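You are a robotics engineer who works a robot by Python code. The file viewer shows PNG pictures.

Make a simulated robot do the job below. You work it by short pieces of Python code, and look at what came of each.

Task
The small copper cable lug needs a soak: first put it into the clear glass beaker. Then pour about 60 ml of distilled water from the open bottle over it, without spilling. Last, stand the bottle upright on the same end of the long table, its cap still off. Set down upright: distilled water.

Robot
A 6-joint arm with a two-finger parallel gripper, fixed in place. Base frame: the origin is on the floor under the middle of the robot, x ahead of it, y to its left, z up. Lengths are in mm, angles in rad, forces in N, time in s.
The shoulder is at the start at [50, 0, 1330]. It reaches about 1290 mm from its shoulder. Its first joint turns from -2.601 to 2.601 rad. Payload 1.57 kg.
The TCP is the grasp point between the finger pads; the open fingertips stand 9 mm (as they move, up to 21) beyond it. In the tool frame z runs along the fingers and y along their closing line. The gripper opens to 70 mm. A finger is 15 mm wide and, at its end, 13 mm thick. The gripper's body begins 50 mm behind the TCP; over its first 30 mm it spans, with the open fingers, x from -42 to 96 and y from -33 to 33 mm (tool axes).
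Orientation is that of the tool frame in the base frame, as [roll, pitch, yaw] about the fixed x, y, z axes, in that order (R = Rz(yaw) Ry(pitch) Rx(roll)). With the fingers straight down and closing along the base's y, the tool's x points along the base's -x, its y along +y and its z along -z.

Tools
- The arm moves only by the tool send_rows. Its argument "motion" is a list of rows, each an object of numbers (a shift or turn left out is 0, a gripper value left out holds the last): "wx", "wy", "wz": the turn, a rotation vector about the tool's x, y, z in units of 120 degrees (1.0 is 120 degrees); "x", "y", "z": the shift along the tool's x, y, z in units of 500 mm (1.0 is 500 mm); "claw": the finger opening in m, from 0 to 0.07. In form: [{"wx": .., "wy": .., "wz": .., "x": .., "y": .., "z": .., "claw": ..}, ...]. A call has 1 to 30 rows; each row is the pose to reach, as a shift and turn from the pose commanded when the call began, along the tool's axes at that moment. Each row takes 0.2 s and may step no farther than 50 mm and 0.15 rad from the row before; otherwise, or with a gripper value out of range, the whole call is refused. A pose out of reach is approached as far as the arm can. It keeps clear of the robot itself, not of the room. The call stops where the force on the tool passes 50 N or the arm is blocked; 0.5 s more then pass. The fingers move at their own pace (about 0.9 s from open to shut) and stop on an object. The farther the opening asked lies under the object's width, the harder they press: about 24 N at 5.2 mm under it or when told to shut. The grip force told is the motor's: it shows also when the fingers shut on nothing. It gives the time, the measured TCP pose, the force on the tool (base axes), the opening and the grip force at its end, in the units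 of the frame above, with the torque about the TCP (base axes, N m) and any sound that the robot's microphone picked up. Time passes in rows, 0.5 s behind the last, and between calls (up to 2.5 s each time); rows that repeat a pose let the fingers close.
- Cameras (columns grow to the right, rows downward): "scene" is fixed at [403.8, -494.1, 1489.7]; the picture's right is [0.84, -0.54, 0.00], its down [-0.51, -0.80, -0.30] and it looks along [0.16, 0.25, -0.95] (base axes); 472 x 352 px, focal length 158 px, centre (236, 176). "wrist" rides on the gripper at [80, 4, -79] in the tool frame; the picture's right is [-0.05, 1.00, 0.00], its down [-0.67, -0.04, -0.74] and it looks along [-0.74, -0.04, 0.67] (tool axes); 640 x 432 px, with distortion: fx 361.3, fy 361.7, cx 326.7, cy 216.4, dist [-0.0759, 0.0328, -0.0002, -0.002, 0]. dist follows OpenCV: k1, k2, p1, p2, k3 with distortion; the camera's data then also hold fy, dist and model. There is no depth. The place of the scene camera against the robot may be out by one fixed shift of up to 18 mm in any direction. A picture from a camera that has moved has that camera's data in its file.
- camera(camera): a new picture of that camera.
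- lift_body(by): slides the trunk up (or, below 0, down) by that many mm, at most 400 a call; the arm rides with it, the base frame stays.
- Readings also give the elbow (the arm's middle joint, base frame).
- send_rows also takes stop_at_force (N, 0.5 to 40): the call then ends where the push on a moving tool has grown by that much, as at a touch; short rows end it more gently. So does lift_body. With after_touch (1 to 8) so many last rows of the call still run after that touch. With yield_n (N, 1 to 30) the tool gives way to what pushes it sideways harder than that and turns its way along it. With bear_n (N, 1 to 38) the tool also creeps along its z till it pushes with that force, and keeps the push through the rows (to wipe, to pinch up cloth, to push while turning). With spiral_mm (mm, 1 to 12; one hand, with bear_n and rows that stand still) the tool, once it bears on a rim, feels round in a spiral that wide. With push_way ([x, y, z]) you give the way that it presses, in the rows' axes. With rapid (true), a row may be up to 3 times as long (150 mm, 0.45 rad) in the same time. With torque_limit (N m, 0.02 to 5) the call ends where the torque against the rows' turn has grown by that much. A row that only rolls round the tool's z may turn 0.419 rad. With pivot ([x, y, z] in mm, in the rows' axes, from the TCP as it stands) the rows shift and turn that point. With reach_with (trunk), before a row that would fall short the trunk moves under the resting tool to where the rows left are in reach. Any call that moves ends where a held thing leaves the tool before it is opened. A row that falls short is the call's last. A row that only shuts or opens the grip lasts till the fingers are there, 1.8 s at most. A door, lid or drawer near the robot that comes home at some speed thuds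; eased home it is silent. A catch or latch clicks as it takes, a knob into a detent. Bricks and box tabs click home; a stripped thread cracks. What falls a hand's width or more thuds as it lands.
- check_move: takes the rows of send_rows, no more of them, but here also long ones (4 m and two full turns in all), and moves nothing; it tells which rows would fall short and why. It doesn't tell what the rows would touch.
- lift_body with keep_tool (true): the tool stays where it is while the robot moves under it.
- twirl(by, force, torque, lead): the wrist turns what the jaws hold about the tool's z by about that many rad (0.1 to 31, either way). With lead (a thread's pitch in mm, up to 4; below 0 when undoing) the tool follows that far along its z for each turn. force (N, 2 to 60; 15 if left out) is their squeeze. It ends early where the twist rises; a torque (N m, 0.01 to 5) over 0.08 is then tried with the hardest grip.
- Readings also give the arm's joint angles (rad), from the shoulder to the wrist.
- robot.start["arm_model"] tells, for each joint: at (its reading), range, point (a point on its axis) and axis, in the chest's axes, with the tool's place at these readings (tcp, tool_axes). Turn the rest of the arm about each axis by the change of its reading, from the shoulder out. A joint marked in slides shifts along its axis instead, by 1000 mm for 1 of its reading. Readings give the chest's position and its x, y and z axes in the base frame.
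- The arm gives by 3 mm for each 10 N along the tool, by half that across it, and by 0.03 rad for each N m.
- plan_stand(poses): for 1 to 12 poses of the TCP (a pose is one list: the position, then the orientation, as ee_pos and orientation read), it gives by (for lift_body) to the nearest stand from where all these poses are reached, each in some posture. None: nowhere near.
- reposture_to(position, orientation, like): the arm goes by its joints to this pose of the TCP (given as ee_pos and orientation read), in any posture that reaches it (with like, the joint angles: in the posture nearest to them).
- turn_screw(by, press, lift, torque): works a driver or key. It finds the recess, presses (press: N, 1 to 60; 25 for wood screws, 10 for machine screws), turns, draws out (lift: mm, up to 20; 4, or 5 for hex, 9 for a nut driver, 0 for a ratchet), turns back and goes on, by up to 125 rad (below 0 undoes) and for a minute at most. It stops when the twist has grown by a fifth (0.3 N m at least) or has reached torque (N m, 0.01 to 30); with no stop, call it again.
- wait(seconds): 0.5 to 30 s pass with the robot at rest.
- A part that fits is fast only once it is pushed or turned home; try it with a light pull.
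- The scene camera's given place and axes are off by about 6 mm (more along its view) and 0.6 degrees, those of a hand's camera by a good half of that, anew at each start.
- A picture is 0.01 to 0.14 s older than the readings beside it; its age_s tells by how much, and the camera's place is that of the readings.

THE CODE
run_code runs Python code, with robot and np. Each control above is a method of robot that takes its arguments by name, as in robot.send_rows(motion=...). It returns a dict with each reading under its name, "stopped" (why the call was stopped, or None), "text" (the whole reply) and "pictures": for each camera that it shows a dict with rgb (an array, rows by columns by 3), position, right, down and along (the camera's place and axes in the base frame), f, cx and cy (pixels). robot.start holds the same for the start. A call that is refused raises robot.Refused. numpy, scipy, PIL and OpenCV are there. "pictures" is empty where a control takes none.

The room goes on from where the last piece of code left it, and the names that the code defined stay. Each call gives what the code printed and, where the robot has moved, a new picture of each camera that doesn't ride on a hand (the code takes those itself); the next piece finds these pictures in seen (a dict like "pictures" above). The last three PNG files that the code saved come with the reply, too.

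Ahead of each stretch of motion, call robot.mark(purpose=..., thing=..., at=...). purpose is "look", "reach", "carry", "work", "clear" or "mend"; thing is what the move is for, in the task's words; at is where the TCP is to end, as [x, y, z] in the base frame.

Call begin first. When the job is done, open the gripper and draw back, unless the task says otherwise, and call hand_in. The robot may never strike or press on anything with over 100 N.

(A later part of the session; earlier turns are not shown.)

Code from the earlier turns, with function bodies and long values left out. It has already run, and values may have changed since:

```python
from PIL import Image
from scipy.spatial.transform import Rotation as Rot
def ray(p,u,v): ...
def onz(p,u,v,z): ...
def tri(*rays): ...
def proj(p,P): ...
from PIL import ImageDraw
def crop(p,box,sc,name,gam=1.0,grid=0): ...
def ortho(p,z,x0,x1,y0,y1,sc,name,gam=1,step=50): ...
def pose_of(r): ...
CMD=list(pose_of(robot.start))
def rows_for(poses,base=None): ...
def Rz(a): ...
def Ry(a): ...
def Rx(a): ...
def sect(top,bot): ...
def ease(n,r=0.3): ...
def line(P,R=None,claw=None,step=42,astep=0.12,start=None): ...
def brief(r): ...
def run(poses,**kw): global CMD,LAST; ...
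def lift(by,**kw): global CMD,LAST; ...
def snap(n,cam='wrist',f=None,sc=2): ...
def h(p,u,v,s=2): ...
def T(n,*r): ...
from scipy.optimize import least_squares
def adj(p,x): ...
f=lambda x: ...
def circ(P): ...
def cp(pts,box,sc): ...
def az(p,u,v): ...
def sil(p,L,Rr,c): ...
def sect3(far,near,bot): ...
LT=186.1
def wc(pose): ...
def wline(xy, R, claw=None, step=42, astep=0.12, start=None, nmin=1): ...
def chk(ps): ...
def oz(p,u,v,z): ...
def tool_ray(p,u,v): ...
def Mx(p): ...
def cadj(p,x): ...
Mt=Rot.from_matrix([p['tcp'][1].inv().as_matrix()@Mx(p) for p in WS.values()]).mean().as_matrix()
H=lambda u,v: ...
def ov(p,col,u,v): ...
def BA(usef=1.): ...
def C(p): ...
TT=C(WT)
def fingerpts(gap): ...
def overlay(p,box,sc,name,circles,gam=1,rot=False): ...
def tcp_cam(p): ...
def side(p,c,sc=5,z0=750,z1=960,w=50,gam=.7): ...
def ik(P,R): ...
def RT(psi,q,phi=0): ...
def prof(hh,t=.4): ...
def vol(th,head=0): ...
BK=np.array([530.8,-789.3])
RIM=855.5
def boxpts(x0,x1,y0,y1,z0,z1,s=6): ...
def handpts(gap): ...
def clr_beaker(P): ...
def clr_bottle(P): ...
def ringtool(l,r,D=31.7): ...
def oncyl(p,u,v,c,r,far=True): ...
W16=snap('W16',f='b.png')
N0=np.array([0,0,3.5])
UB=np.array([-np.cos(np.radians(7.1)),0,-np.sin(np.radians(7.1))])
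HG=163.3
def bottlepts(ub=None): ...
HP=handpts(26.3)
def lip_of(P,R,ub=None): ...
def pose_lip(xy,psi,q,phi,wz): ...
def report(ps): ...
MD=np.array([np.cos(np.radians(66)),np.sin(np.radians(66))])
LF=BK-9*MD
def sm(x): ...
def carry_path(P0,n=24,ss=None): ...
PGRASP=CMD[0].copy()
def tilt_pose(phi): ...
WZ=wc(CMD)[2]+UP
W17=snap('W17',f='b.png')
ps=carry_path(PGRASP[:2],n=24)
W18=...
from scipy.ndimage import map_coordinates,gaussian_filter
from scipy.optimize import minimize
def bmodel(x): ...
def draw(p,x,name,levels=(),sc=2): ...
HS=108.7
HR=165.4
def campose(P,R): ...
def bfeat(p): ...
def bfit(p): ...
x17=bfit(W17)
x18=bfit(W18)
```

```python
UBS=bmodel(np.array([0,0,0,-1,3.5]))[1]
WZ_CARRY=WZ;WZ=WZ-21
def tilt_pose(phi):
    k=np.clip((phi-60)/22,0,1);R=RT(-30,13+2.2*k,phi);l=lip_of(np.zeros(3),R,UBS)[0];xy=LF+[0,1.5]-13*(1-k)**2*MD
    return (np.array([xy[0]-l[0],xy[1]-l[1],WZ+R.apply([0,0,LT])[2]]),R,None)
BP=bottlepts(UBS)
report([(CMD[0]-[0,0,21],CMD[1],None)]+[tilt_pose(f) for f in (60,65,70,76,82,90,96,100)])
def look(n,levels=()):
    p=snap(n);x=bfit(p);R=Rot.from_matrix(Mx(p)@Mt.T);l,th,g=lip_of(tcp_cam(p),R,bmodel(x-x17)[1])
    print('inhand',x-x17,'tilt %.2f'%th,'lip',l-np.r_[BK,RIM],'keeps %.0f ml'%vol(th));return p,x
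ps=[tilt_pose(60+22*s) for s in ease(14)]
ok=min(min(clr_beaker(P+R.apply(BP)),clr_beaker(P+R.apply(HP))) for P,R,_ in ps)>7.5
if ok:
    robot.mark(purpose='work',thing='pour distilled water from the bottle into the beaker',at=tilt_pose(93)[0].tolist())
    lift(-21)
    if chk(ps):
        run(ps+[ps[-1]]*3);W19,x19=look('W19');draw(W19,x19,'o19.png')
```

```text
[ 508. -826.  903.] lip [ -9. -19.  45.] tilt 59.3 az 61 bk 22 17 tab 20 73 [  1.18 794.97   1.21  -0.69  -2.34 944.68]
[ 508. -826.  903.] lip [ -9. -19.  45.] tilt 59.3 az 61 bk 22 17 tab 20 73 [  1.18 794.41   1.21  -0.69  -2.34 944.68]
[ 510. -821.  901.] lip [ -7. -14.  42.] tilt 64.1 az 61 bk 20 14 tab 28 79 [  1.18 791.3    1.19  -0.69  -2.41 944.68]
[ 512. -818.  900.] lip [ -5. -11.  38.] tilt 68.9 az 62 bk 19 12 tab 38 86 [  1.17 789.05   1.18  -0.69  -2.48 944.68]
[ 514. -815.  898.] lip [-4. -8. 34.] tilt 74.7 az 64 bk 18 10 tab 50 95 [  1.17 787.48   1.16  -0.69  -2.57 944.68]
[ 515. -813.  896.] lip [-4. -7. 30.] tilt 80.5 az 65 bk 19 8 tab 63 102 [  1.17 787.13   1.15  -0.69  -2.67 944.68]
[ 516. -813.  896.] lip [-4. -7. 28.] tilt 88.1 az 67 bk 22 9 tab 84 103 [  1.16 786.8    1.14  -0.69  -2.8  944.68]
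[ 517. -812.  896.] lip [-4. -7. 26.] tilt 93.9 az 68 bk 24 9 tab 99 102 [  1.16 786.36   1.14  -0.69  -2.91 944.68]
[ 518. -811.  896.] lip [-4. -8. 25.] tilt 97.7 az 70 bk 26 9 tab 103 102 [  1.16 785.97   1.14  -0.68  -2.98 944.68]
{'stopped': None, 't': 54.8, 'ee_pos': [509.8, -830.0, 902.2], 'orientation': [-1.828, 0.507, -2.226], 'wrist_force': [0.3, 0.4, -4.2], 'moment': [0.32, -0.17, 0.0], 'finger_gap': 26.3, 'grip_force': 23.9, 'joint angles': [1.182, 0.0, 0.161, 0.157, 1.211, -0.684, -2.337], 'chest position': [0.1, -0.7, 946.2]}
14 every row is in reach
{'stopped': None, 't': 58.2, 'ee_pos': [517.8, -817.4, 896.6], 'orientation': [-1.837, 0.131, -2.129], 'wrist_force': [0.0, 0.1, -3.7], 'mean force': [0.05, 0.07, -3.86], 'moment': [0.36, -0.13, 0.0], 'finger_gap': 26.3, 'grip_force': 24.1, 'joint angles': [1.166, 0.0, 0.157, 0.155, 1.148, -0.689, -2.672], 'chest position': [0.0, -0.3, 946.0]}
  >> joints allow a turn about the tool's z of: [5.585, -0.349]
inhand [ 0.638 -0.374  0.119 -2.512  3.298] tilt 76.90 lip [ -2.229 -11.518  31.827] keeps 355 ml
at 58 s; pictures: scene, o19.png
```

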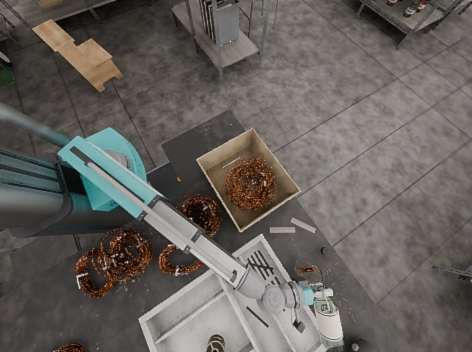

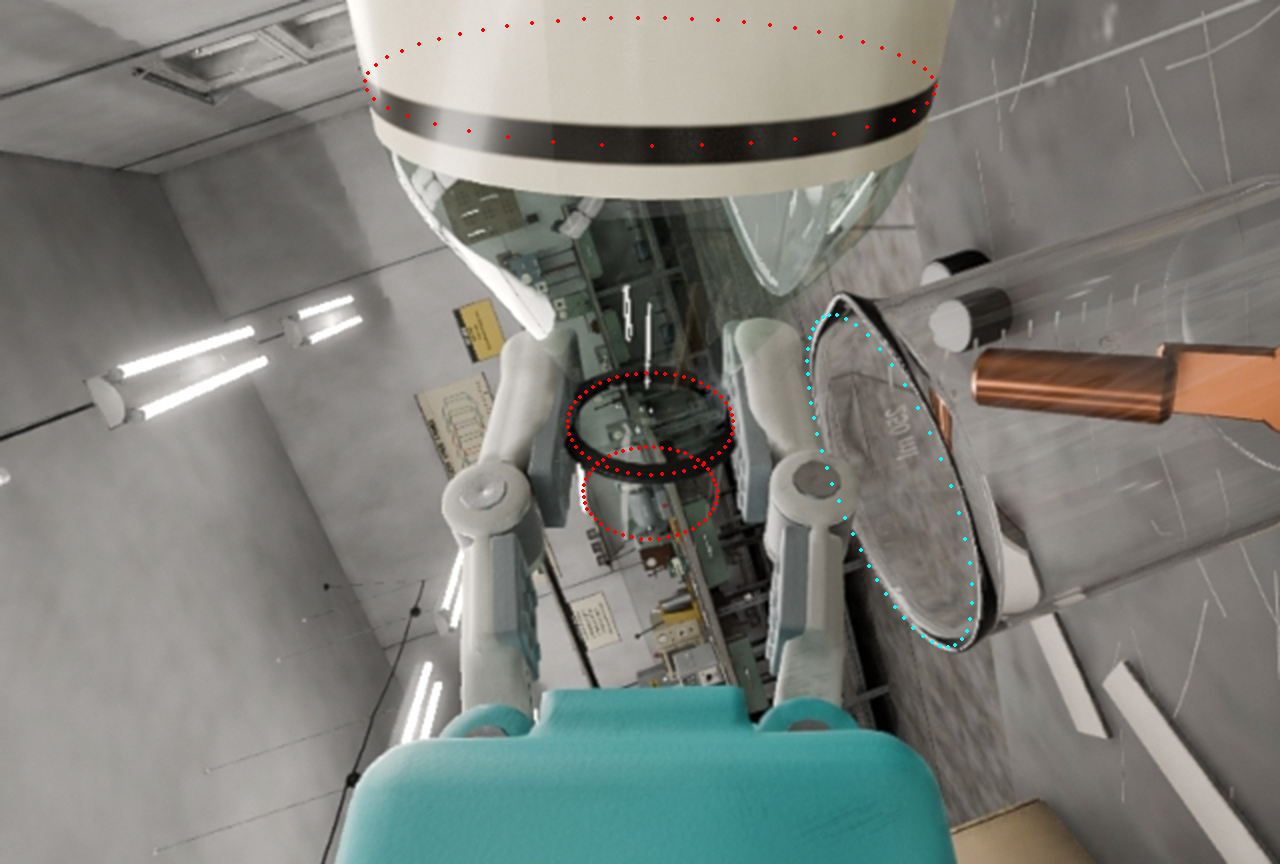

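```python
def tipvol(p,x,u,v):
    R=Rot.from_matrix(Mx(p)@Mt.T);n,ub,c=bmodel(x);dn=R.inv().apply([0,0,-1.]);e=dn-(dn@ub)*ub;e/=np.linalg.norm(e)
    hh=np.arange(110,182,.2);P=n+np.outer(hh-HG,ub)+np.outer(prof(hh,1.0),e);uv=proj(TT,P);i=np.linalg.norm(uv-[u,v],axis=1).argmin()
    head=-(P[i]-P[-1])@dn;th=np.degrees(np.arccos(-dn@ub));return hh[i],uv[i],head,th,vol(th,head)
print(tipvol(W19,x19,388.5,146.5))
crop(W19,(400,80,640,330),5,'bk19.png',1,10)
c19=C(W19)
for ml in (0,25,50,60,75,100,125,150,250):
    print(ml,proj(c19,[[562,-799,763.7+.294*ml]]))
```

```text
(np.float64(141.80000000000047), array([380.621, 141.835]), np.float64(-15.487120187372344), np.float64(76.84766709839054), np.float64(218.81790345303344))
0 [[573.93  143.007]]
25 [[561.219 147.345]]
50 [[548.403 151.718]]
60 [[543.246 153.477]]
75 [[535.473 156.129]]
100 [[522.417 160.581]]
125 [[509.23  165.077]]
150 [[495.907 169.617]]
250 [[441.216 188.226]]
at 58 s; pictures: bk19.png
```

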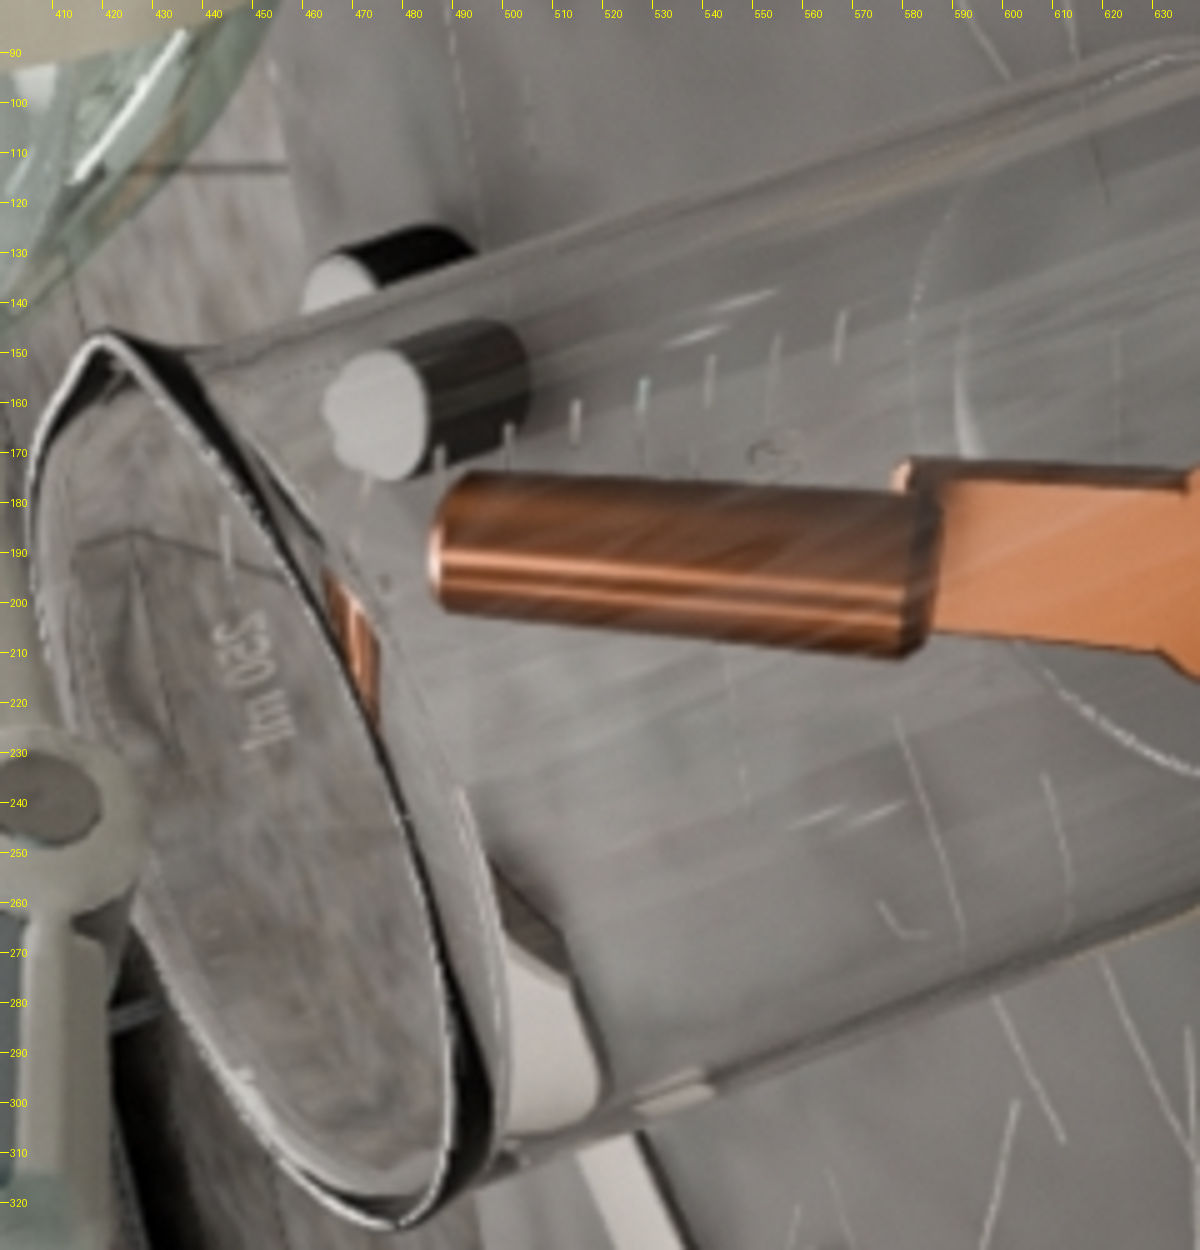

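```python
PHI=82
def tilt_to(phi,n,hold=0):
    global PHI
    ps=[tilt_pose(PHI+(phi-PHI)*s) for s in ease(n)];r=run(ps+[ps[-1]]*hold);PHI=phi;return r
tilt_to(90,9,3);W20,x20=look('W20');Image.fromarray(W20['rgb']).resize((1280,864),Image.LANCZOS).save('w20.png')
```

```text
{'stopped': None, 't': 60.7, 'ee_pos': [517.0, -816.9, 896.2], 'orientation': [-1.835, 0.001, -2.092], 'wrist_force': [0.2, -0.3, -4.3], 'mean force': [-0.1, 0.31, -4.3], 'moment': [0.34, -0.17, 0.04], 'finger_gap': 26.3, 'grip_force': 24.5, 'joint angles': [1.166, 0.0, 0.157, 0.154, 1.145, -0.689, -2.805], 'chest position': [0.0, -0.3, 946.0]}
  >> joints allow a turn about the tool's z of: [5.76, -0.175]
inhand [-1.166 -2.296  0.981 -5.059  3.872] tilt 82.97 lip [-4.377 -9.53  29.578] keeps 250 ml
at 61 s; pictures: scene, w20.png
```

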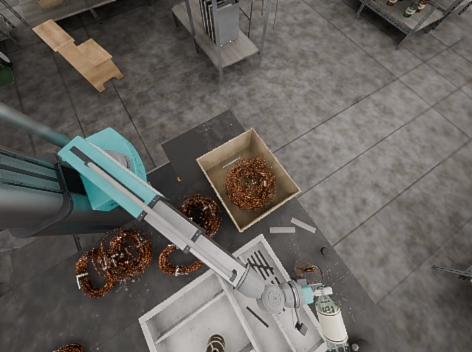

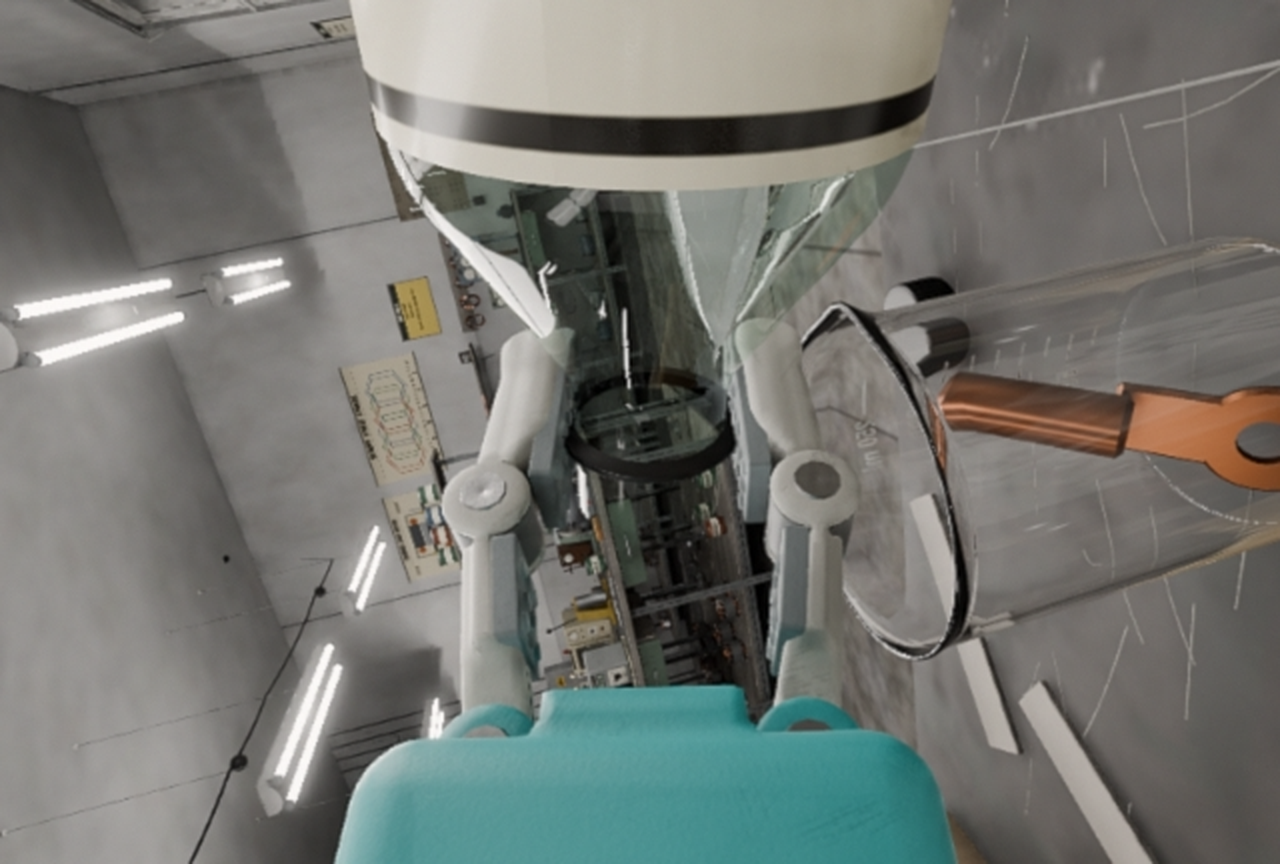

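```python
def bfit(p):
    F=bfeat(p);D={k:np.array([ray(TT,*q)[1] for q in v]) for k,v in F.items()};o=TT['position']
    def f(y):
        x=np.r_[x19[:3],y];n,ub,c=bmodel(x);r=[]
        for k in 'LR':
            m=np.cross(D[k],ub);m/=np.linalg.norm(m,axis=1)[:,None];r.append((abs(m@(o-n))-34.5)/.2)
        uv=proj(TT,c(HS,34.5,np.linspace(-1.3,1.3,1500)));r.append(np.linalg.norm(F['s'][:,None]-uv[None],axis=2).min(1))
        return np.concatenate(r)
    return np.r_[x19[:3],least_squares(f,[-2,3.],loss='cauchy').x]
print(bfit(W19)-x17,bfit(W20)-x17)
tilt_to(93,6,5);W21,x21=look('W21');crop(W21,(300,90,640,340),4,'w21.png',1,10)
```

```text
[ 0.638 -0.374  0.119 -2.512  3.31 ] [ 0.638 -0.374  0.119 -3.354  3.248]
{'stopped': None, 't': 63.3, 'ee_pos': [517.6, -815.3, 897.3], 'orientation': [-1.837, -0.051, -2.084], 'wrist_force': [-1.0, -0.6, -3.7], 'mean force': [0.01, -0.15, -3.76], 'moment': [0.34, -0.15, 0.02], 'finger_gap': 26.3, 'grip_force': 24.3, 'joint angles': [1.162, 0.0, 0.155, 0.154, 1.141, -0.682, -2.855], 'chest position': [0.0, -0.3, 946.0]}
  >> joints allow a turn about the tool's z of: [5.76, 0.0]
inhand [ 0.638 -0.374  0.119 -3.445  3.277] tilt 87.03 lip [-2.699 -8.854 29.046] keeps 177 ml
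at 64 s; pictures: scene, w21.png
```

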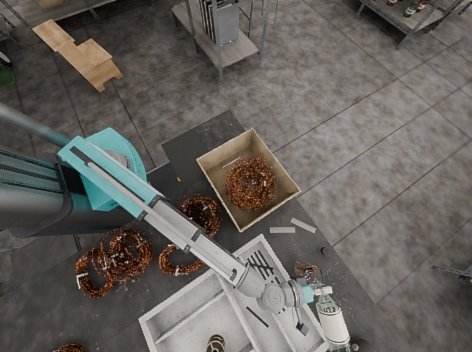

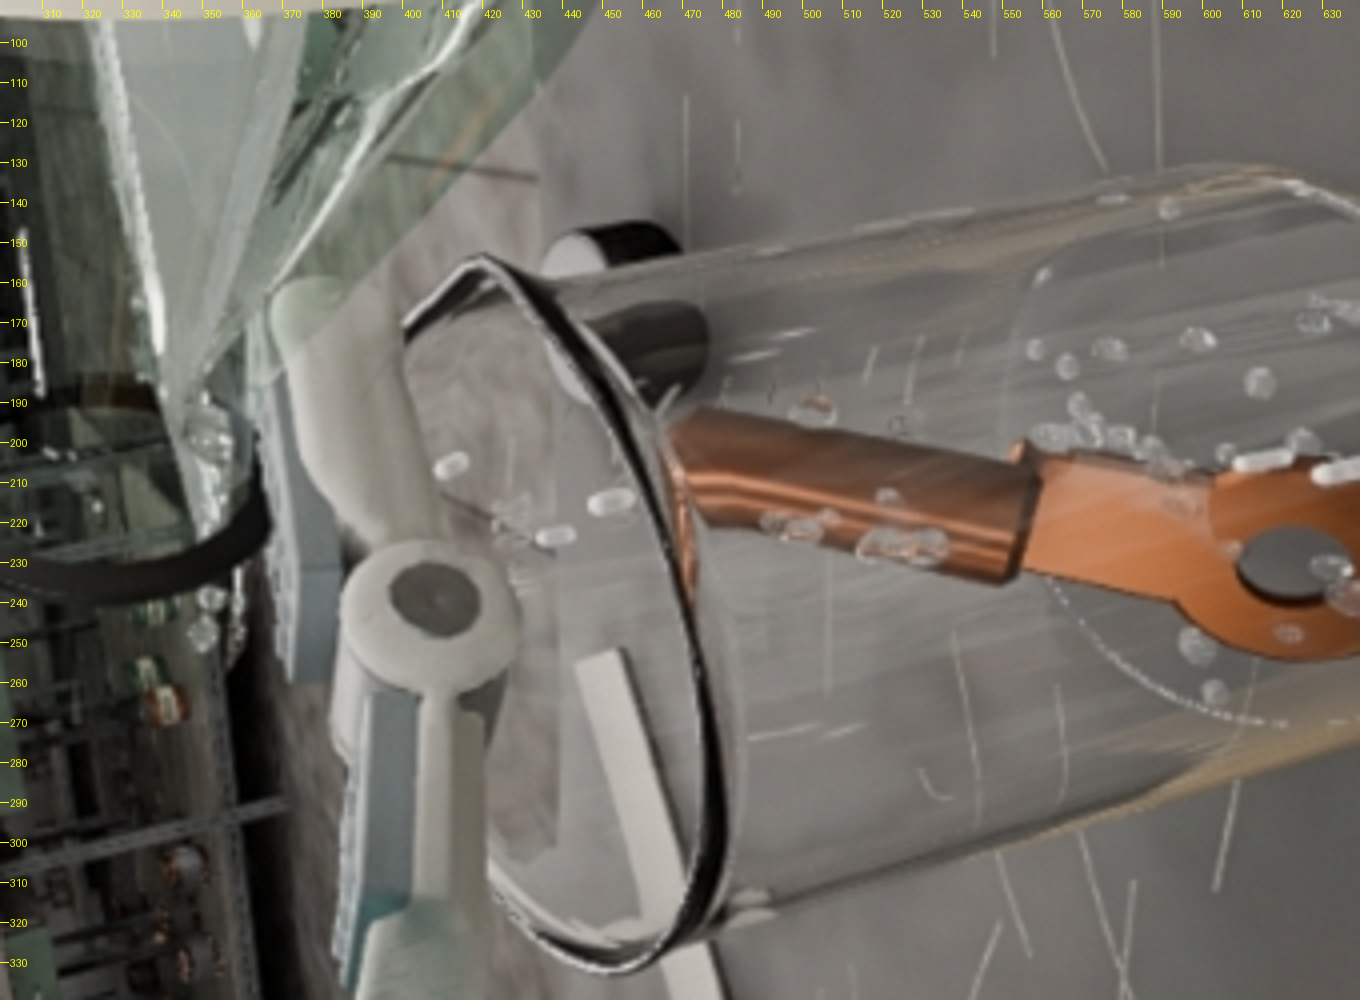

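```python
W22,x22=look('W22');crop(W22,(300,90,640,340),4,'w22.png',1,10)
Image.fromarray(np.vstack([W21['rgb'],W22['rgb']])).resize((1280,1728),Image.LANCZOS).save('w22f.png')
c21=C(W21);R=Rot.from_matrix(Mx(W21)@Mt.T);l=lip_of(tcp_cam(W21),R,bmodel(x21-x17)[1])[0]
print(proj(c21,[l-[0,0,d] for d in (0,20,40,60,80,115)]).round(0).tolist())
print([(tcp_cam(W21)+R.apply(q)-np.r_[BK,RIM]).round(0) for q in([-7.5,13,18],[7.5,13,18],[-7.5,26,18],[-7.5,13,-14])])
```

```text
inhand [ 0.638 -0.374  0.119 -3.47   3.243] tilt 87.06 lip [-2.711 -8.855 29.037] keeps 176 ml
[[357.0, 241.0], [405.0, 231.0], [450.0, 220.0], [492.0, 211.0], [531.0, 202.0], [595.0, 187.0]]
[array([  3., -26.,  24.]), array([ -4., -39.,  25.]), array([ -0., -25.,  11.]), array([-24., -11.,  32.])]
at 66 s; pictures: w22.png, w22f.png
```

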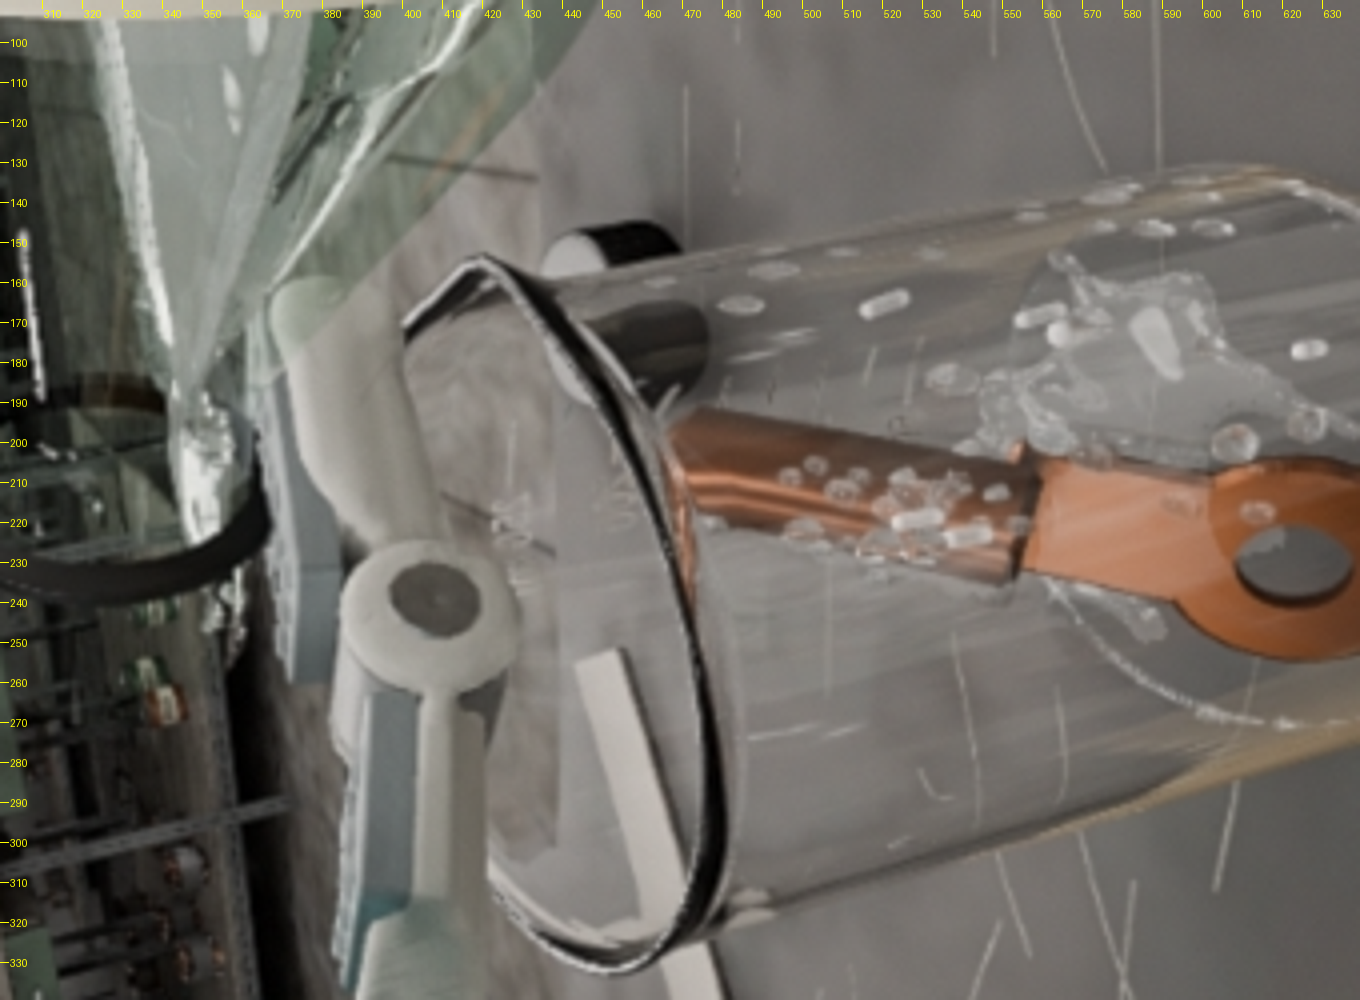

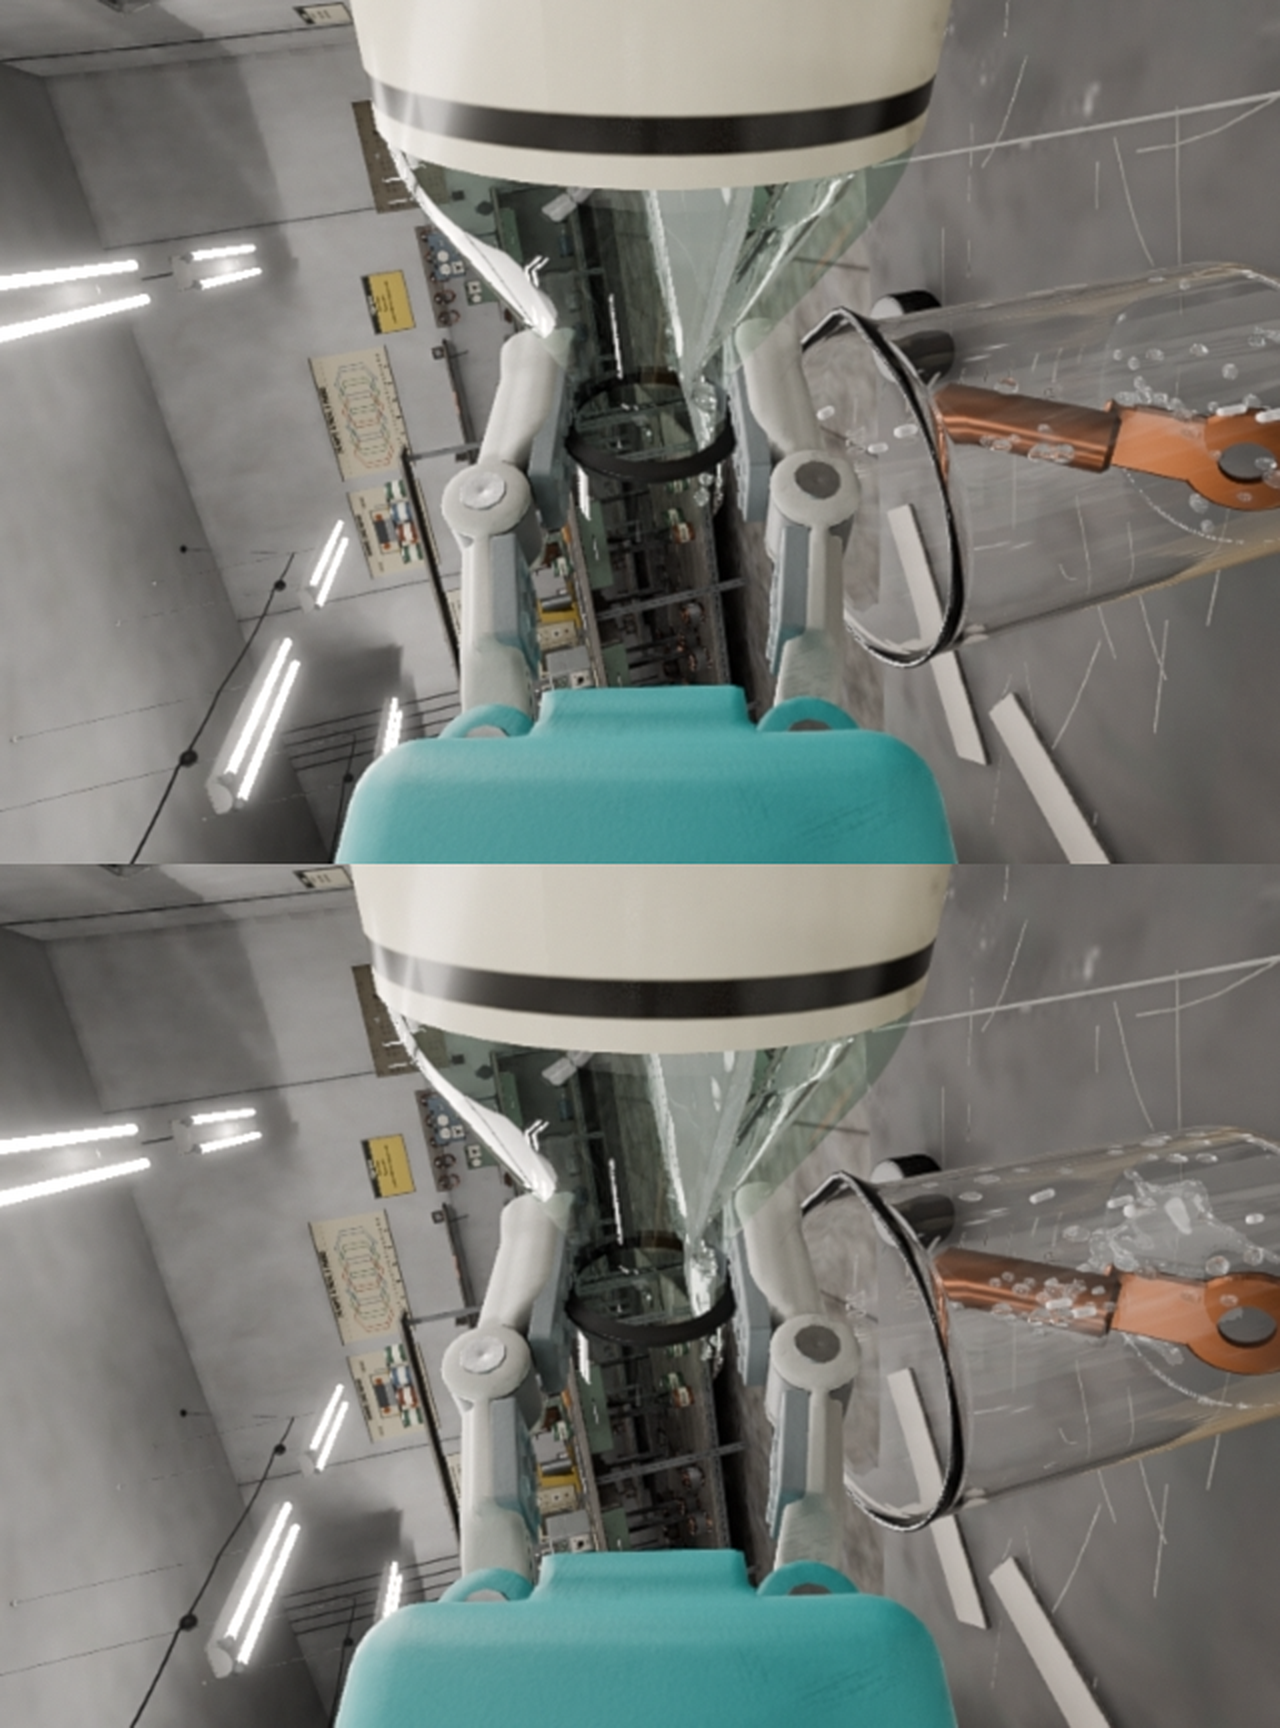

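```python
OFF=np.zeros(3)
def tilt_to(phi,n,hold=0,off=None):
    global PHI,OFF
    off=OFF if off is None else np.array(off,float);ps=[]
    for s in ease(n):
        P,R,_=tilt_pose(PHI+(phi-PHI)*s);ps.append((P+OFF+(off-OFF)*s,R,None))
    r=run(ps+[ps[-1]]*hold);PHI=phi;OFF=off;return r
tilt_to(95.5,7,2,off=[2,11,0]);W23,x23=look('W23');crop(W23,(300,90,640,340),4,'w23.png',1,10)
```

```text
{'stopped': None, 't': 71.0, 'ee_pos': [521.0, -802.8, 896.4], 'orientation': [-1.837, -0.092, -2.074], 'wrist_force': [0.6, 0.6, -3.3], 'mean force': [0.32, -0.15, -3.73], 'moment': [0.33, -0.12, 0.03], 'finger_gap': 26.3, 'grip_force': 23.8, 'joint angles': [1.154, 0.0, 0.152, 0.148, 1.138, -0.672, -2.889], 'chest position': [0.0, -0.3, 946.0]}
  >> joints allow a turn about the tool's z of: [5.76, 0.0]
inhand [ 0.638 -0.374  0.119 -3.523  3.244] tilt 89.26 lip [-0.529  2.386 27.38 ] keeps 137 ml
at 71 s; pictures: scene, w23.png
```

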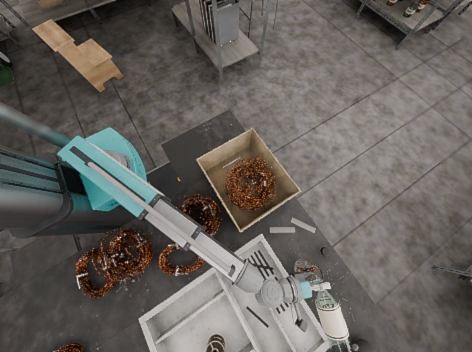

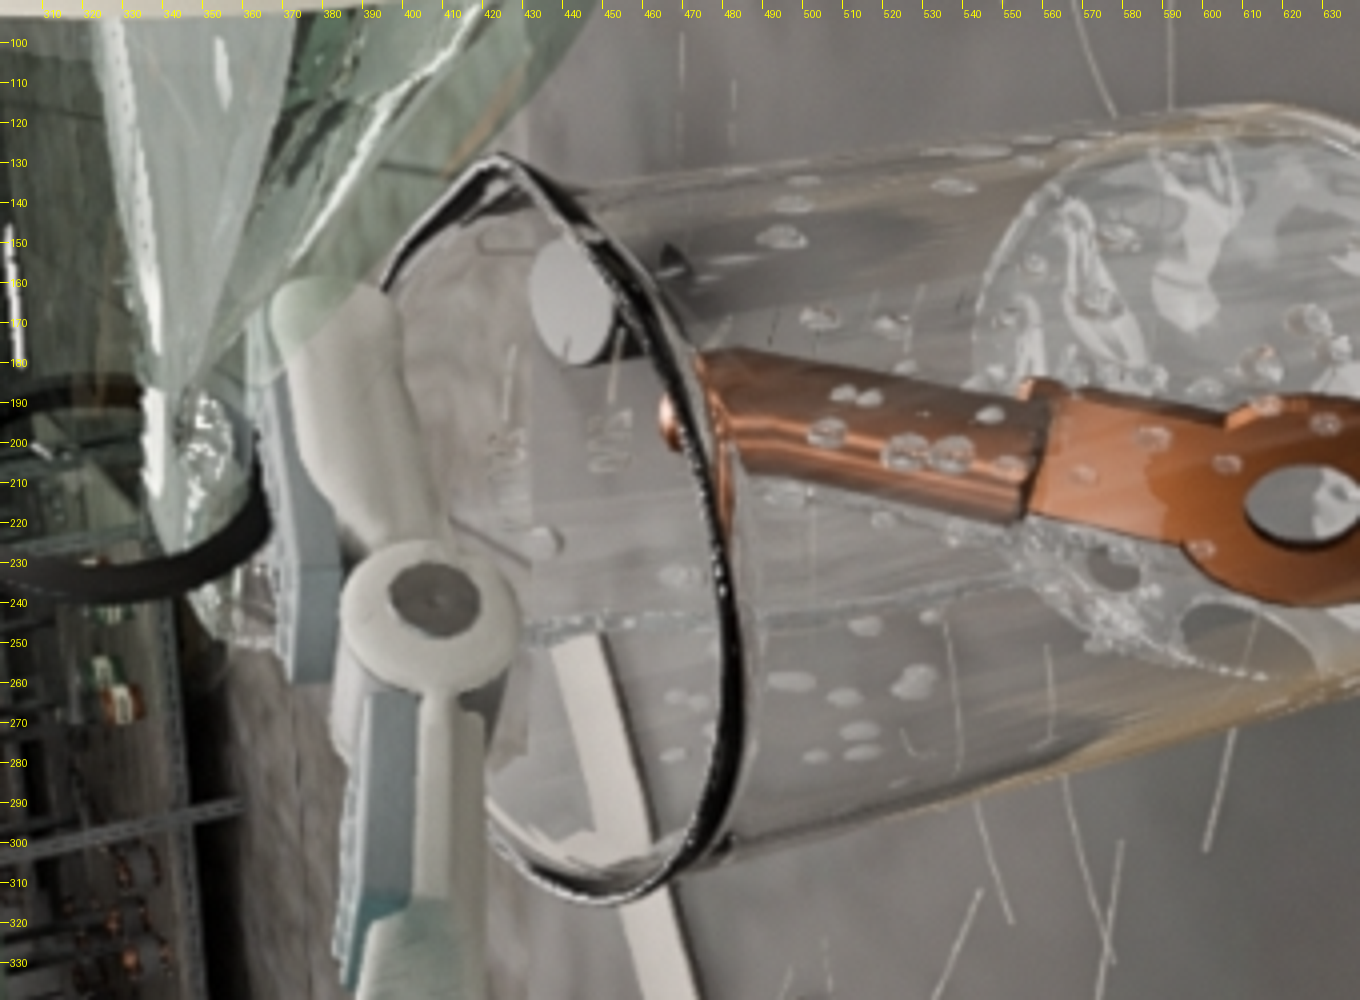

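```python
W24,x24=look('W24');crop(W24,(420,100,640,320),6,'w24.png',1,10)
c24=C(W24)
for ml in (0,25,50,75,100,200,250):
    print(ml,proj(c24,[[562,-799,763.7+.294*ml]]))
```

```text
inhand [ 0.638 -0.374  0.119 -3.536  3.226] tilt 89.30 lip [-0.636  2.359 27.441] keeps 137 ml
0 [[544.644 157.958]]
25 [[533.649 159.717]]
50 [[522.417 161.514]]
75 [[510.937 163.351]]
100 [[499.2  165.23]]
200 [[449.497 173.204]]
250 [[422.891 177.49 ]]
at 74 s; pictures: w24.png
```

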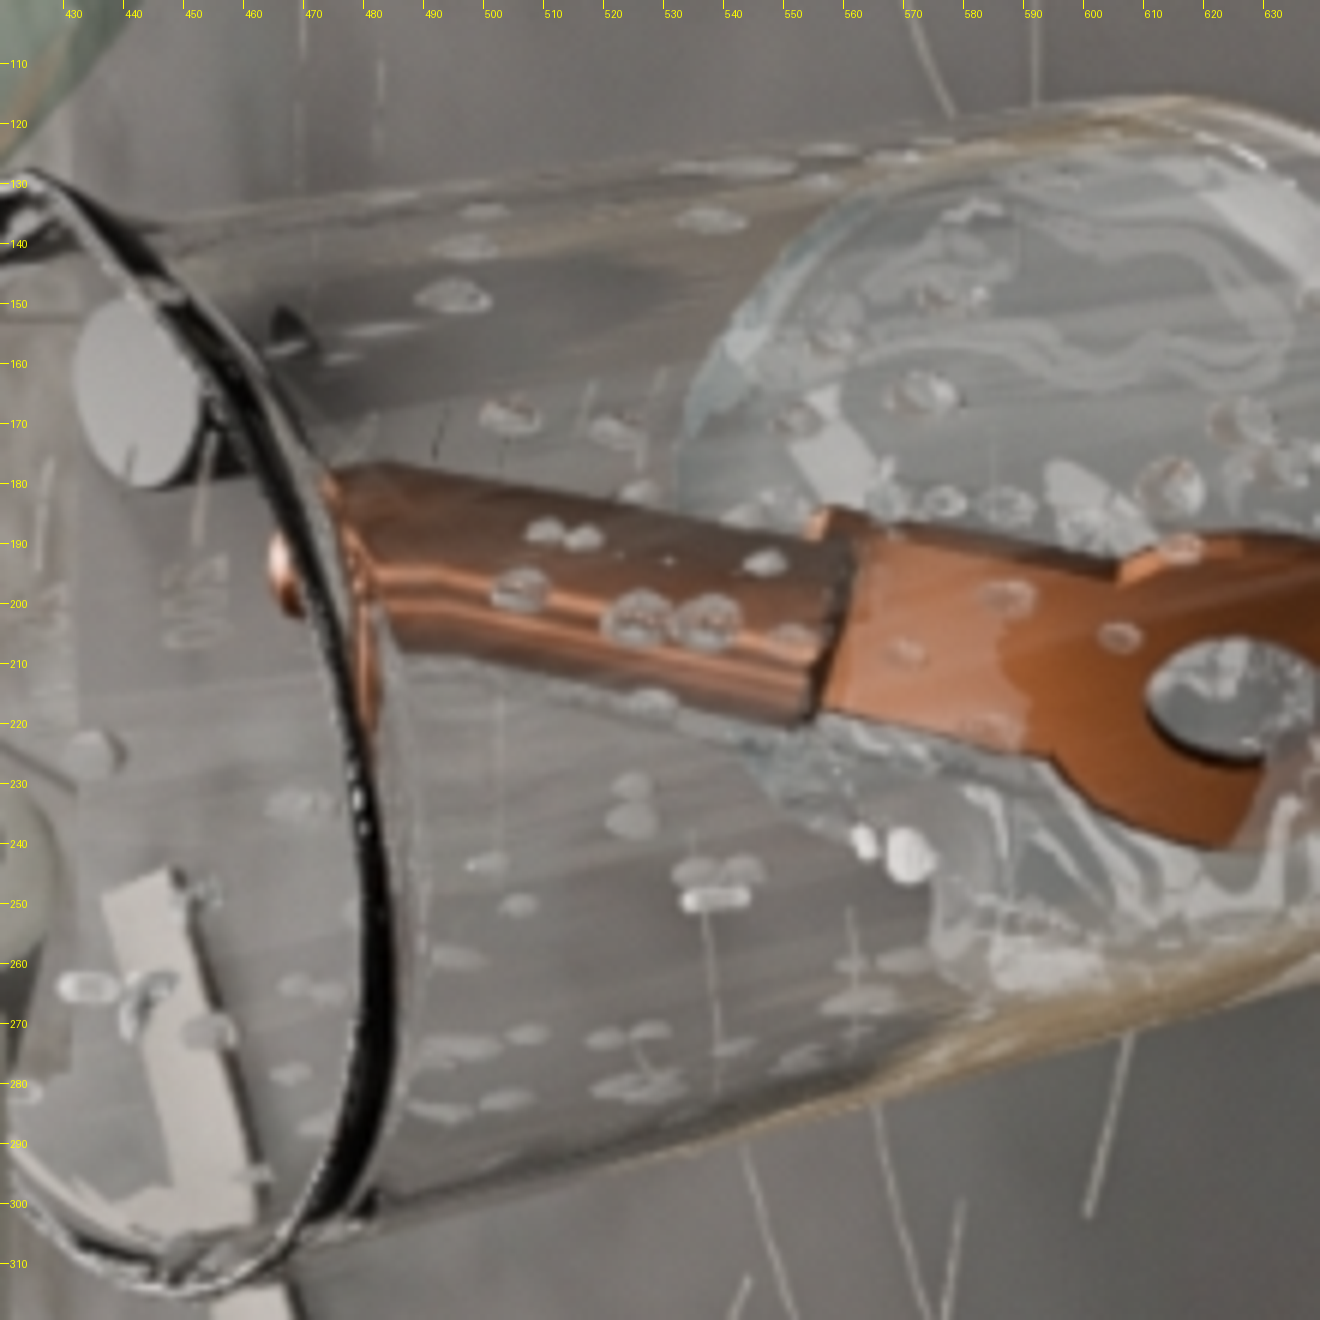

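```python
W25,x25=look('W25');crop(W25,(420,100,640,320),6,'w25.png',1,10)
Image.fromarray(np.vstack([W24['rgb'],W25['rgb']])).resize((1280,1728),Image.LANCZOS).save('w25f.png')
```

```text
inhand [ 0.638 -0.374  0.119 -3.554  3.242] tilt 89.29 lip [-0.639  2.354 27.435] keeps 137 ml
at 77 s; pictures: w25.png, w25f.png
```

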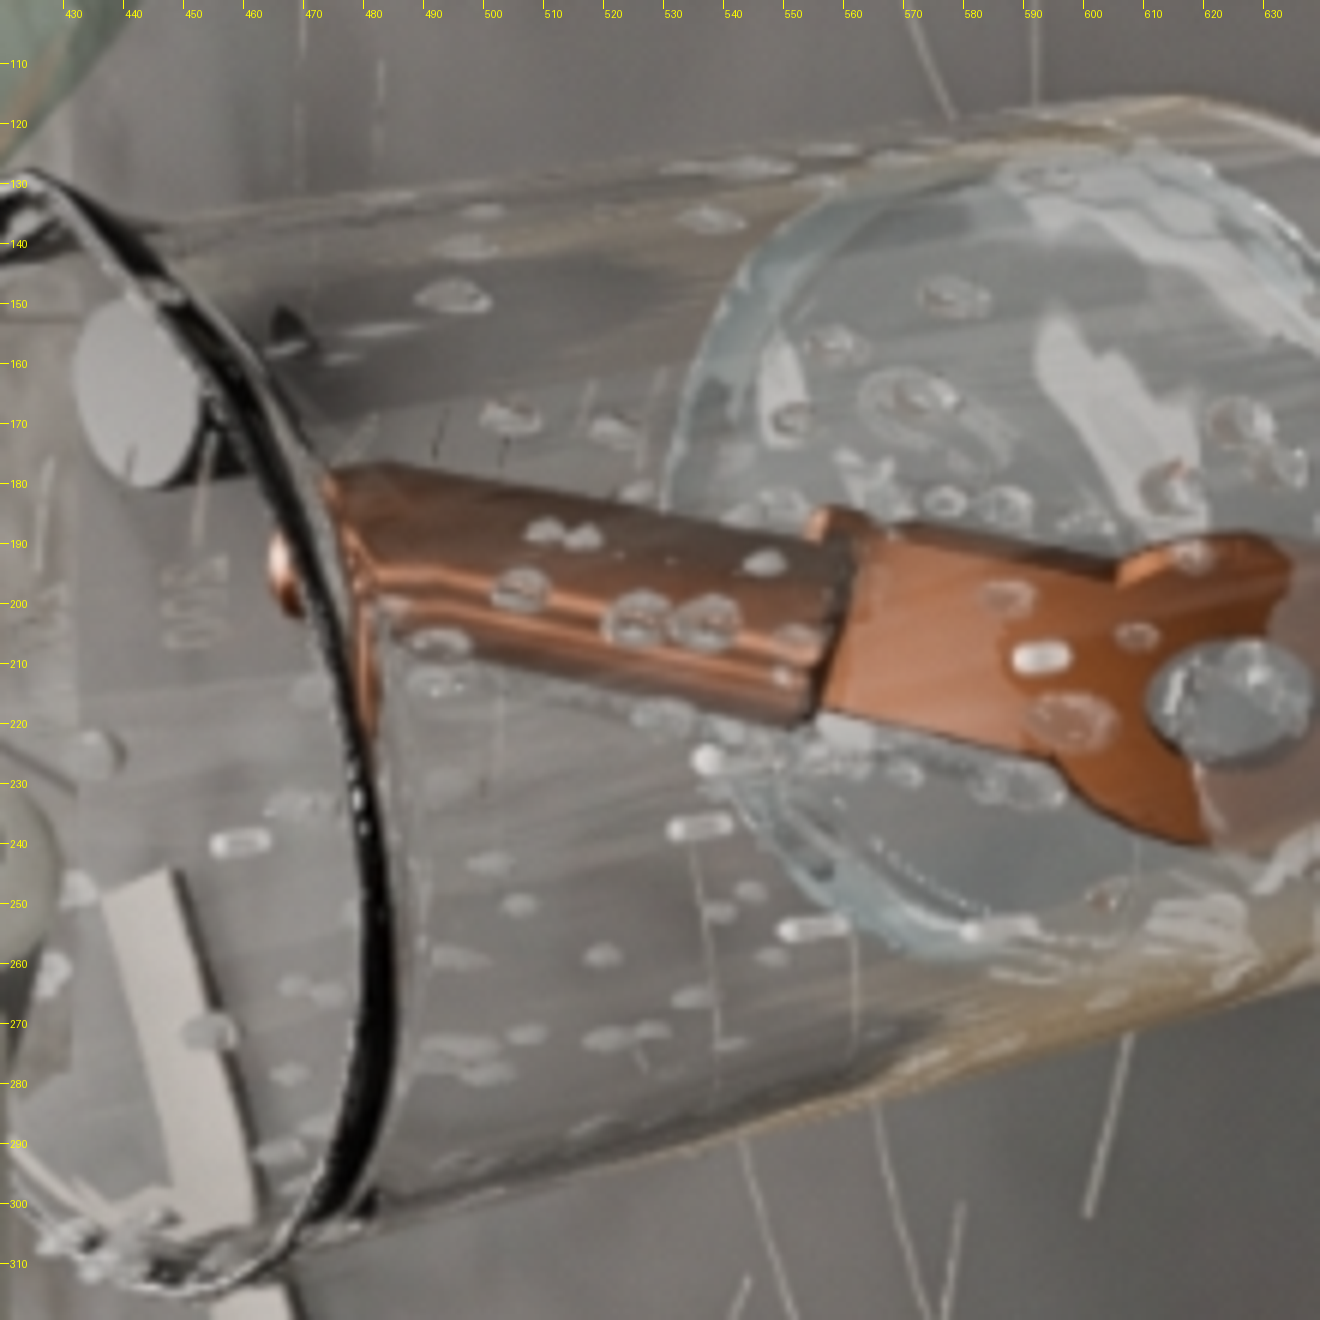

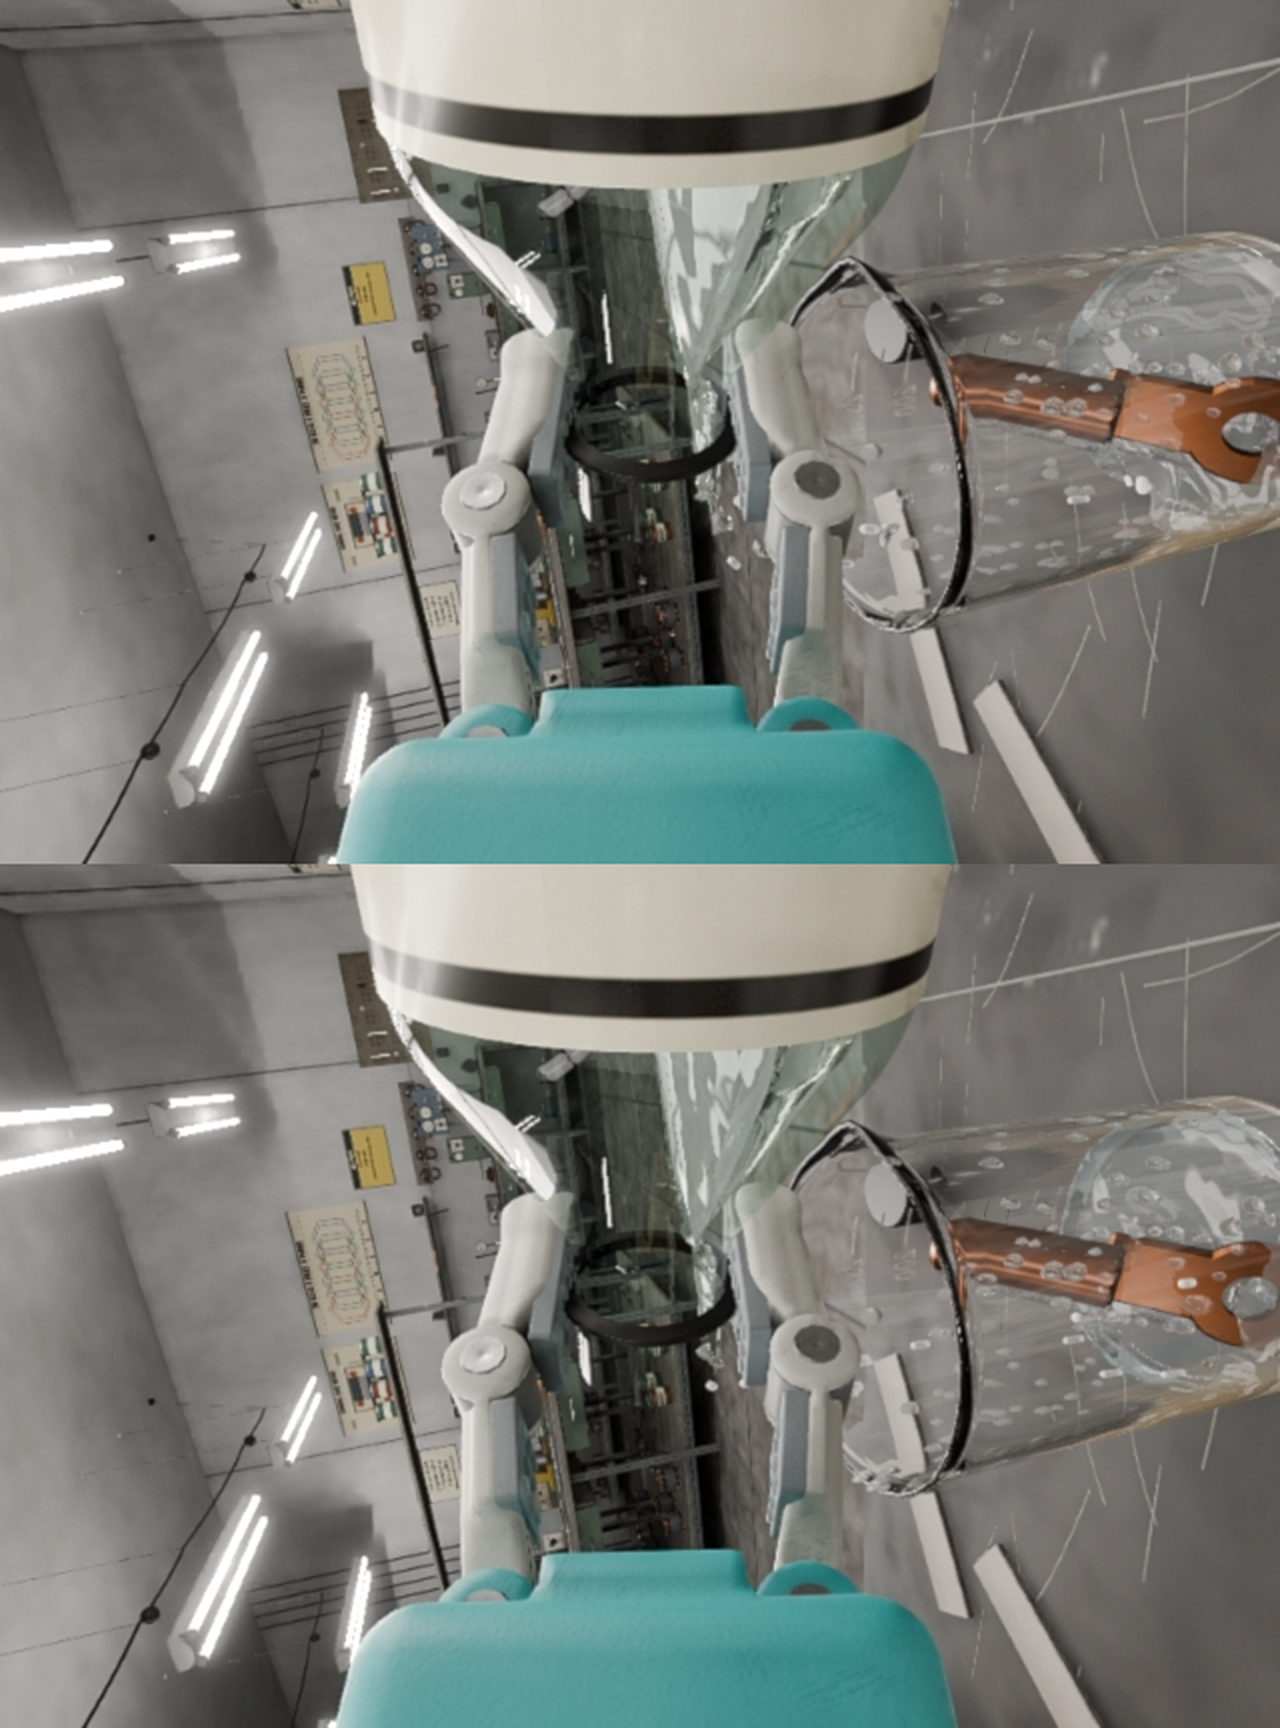

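```python
tilt_to(95.5,7,0,off=[0,2.5,0]);W26,x26=look('W26');crop(W26,(420,110,640,340),6,'w26.png',1,10)
Image.fromarray(W26['rgb']).resize((1280,864),Image.LANCZOS).save('w26f.png')
```

```text
{'stopped': None, 't': 81.1, 'ee_pos': [518.8, -812.1, 896.3], 'orientation': [-1.831, -0.091, -2.074], 'wrist_force': [-0.1, -0.4, -3.7], 'moment': [0.35, -0.1, 0.01], 'finger_gap': 26.3, 'grip_force': 24.3, 'joint angles': [1.161, 0.0, 0.154, 0.152, 1.147, -0.677, -2.897], 'chest position': [0.1, -0.7, 944.2]}
  >> joints allow a turn about the tool's z of: [5.76, 0.0]
inhand [ 0.638 -0.374  0.119 -3.585  3.269] tilt 89.27 lip [-2.377 -6.118 27.2  ] keeps 137 ml
at 82 s; pictures: scene, w26.png, w26f.png
```

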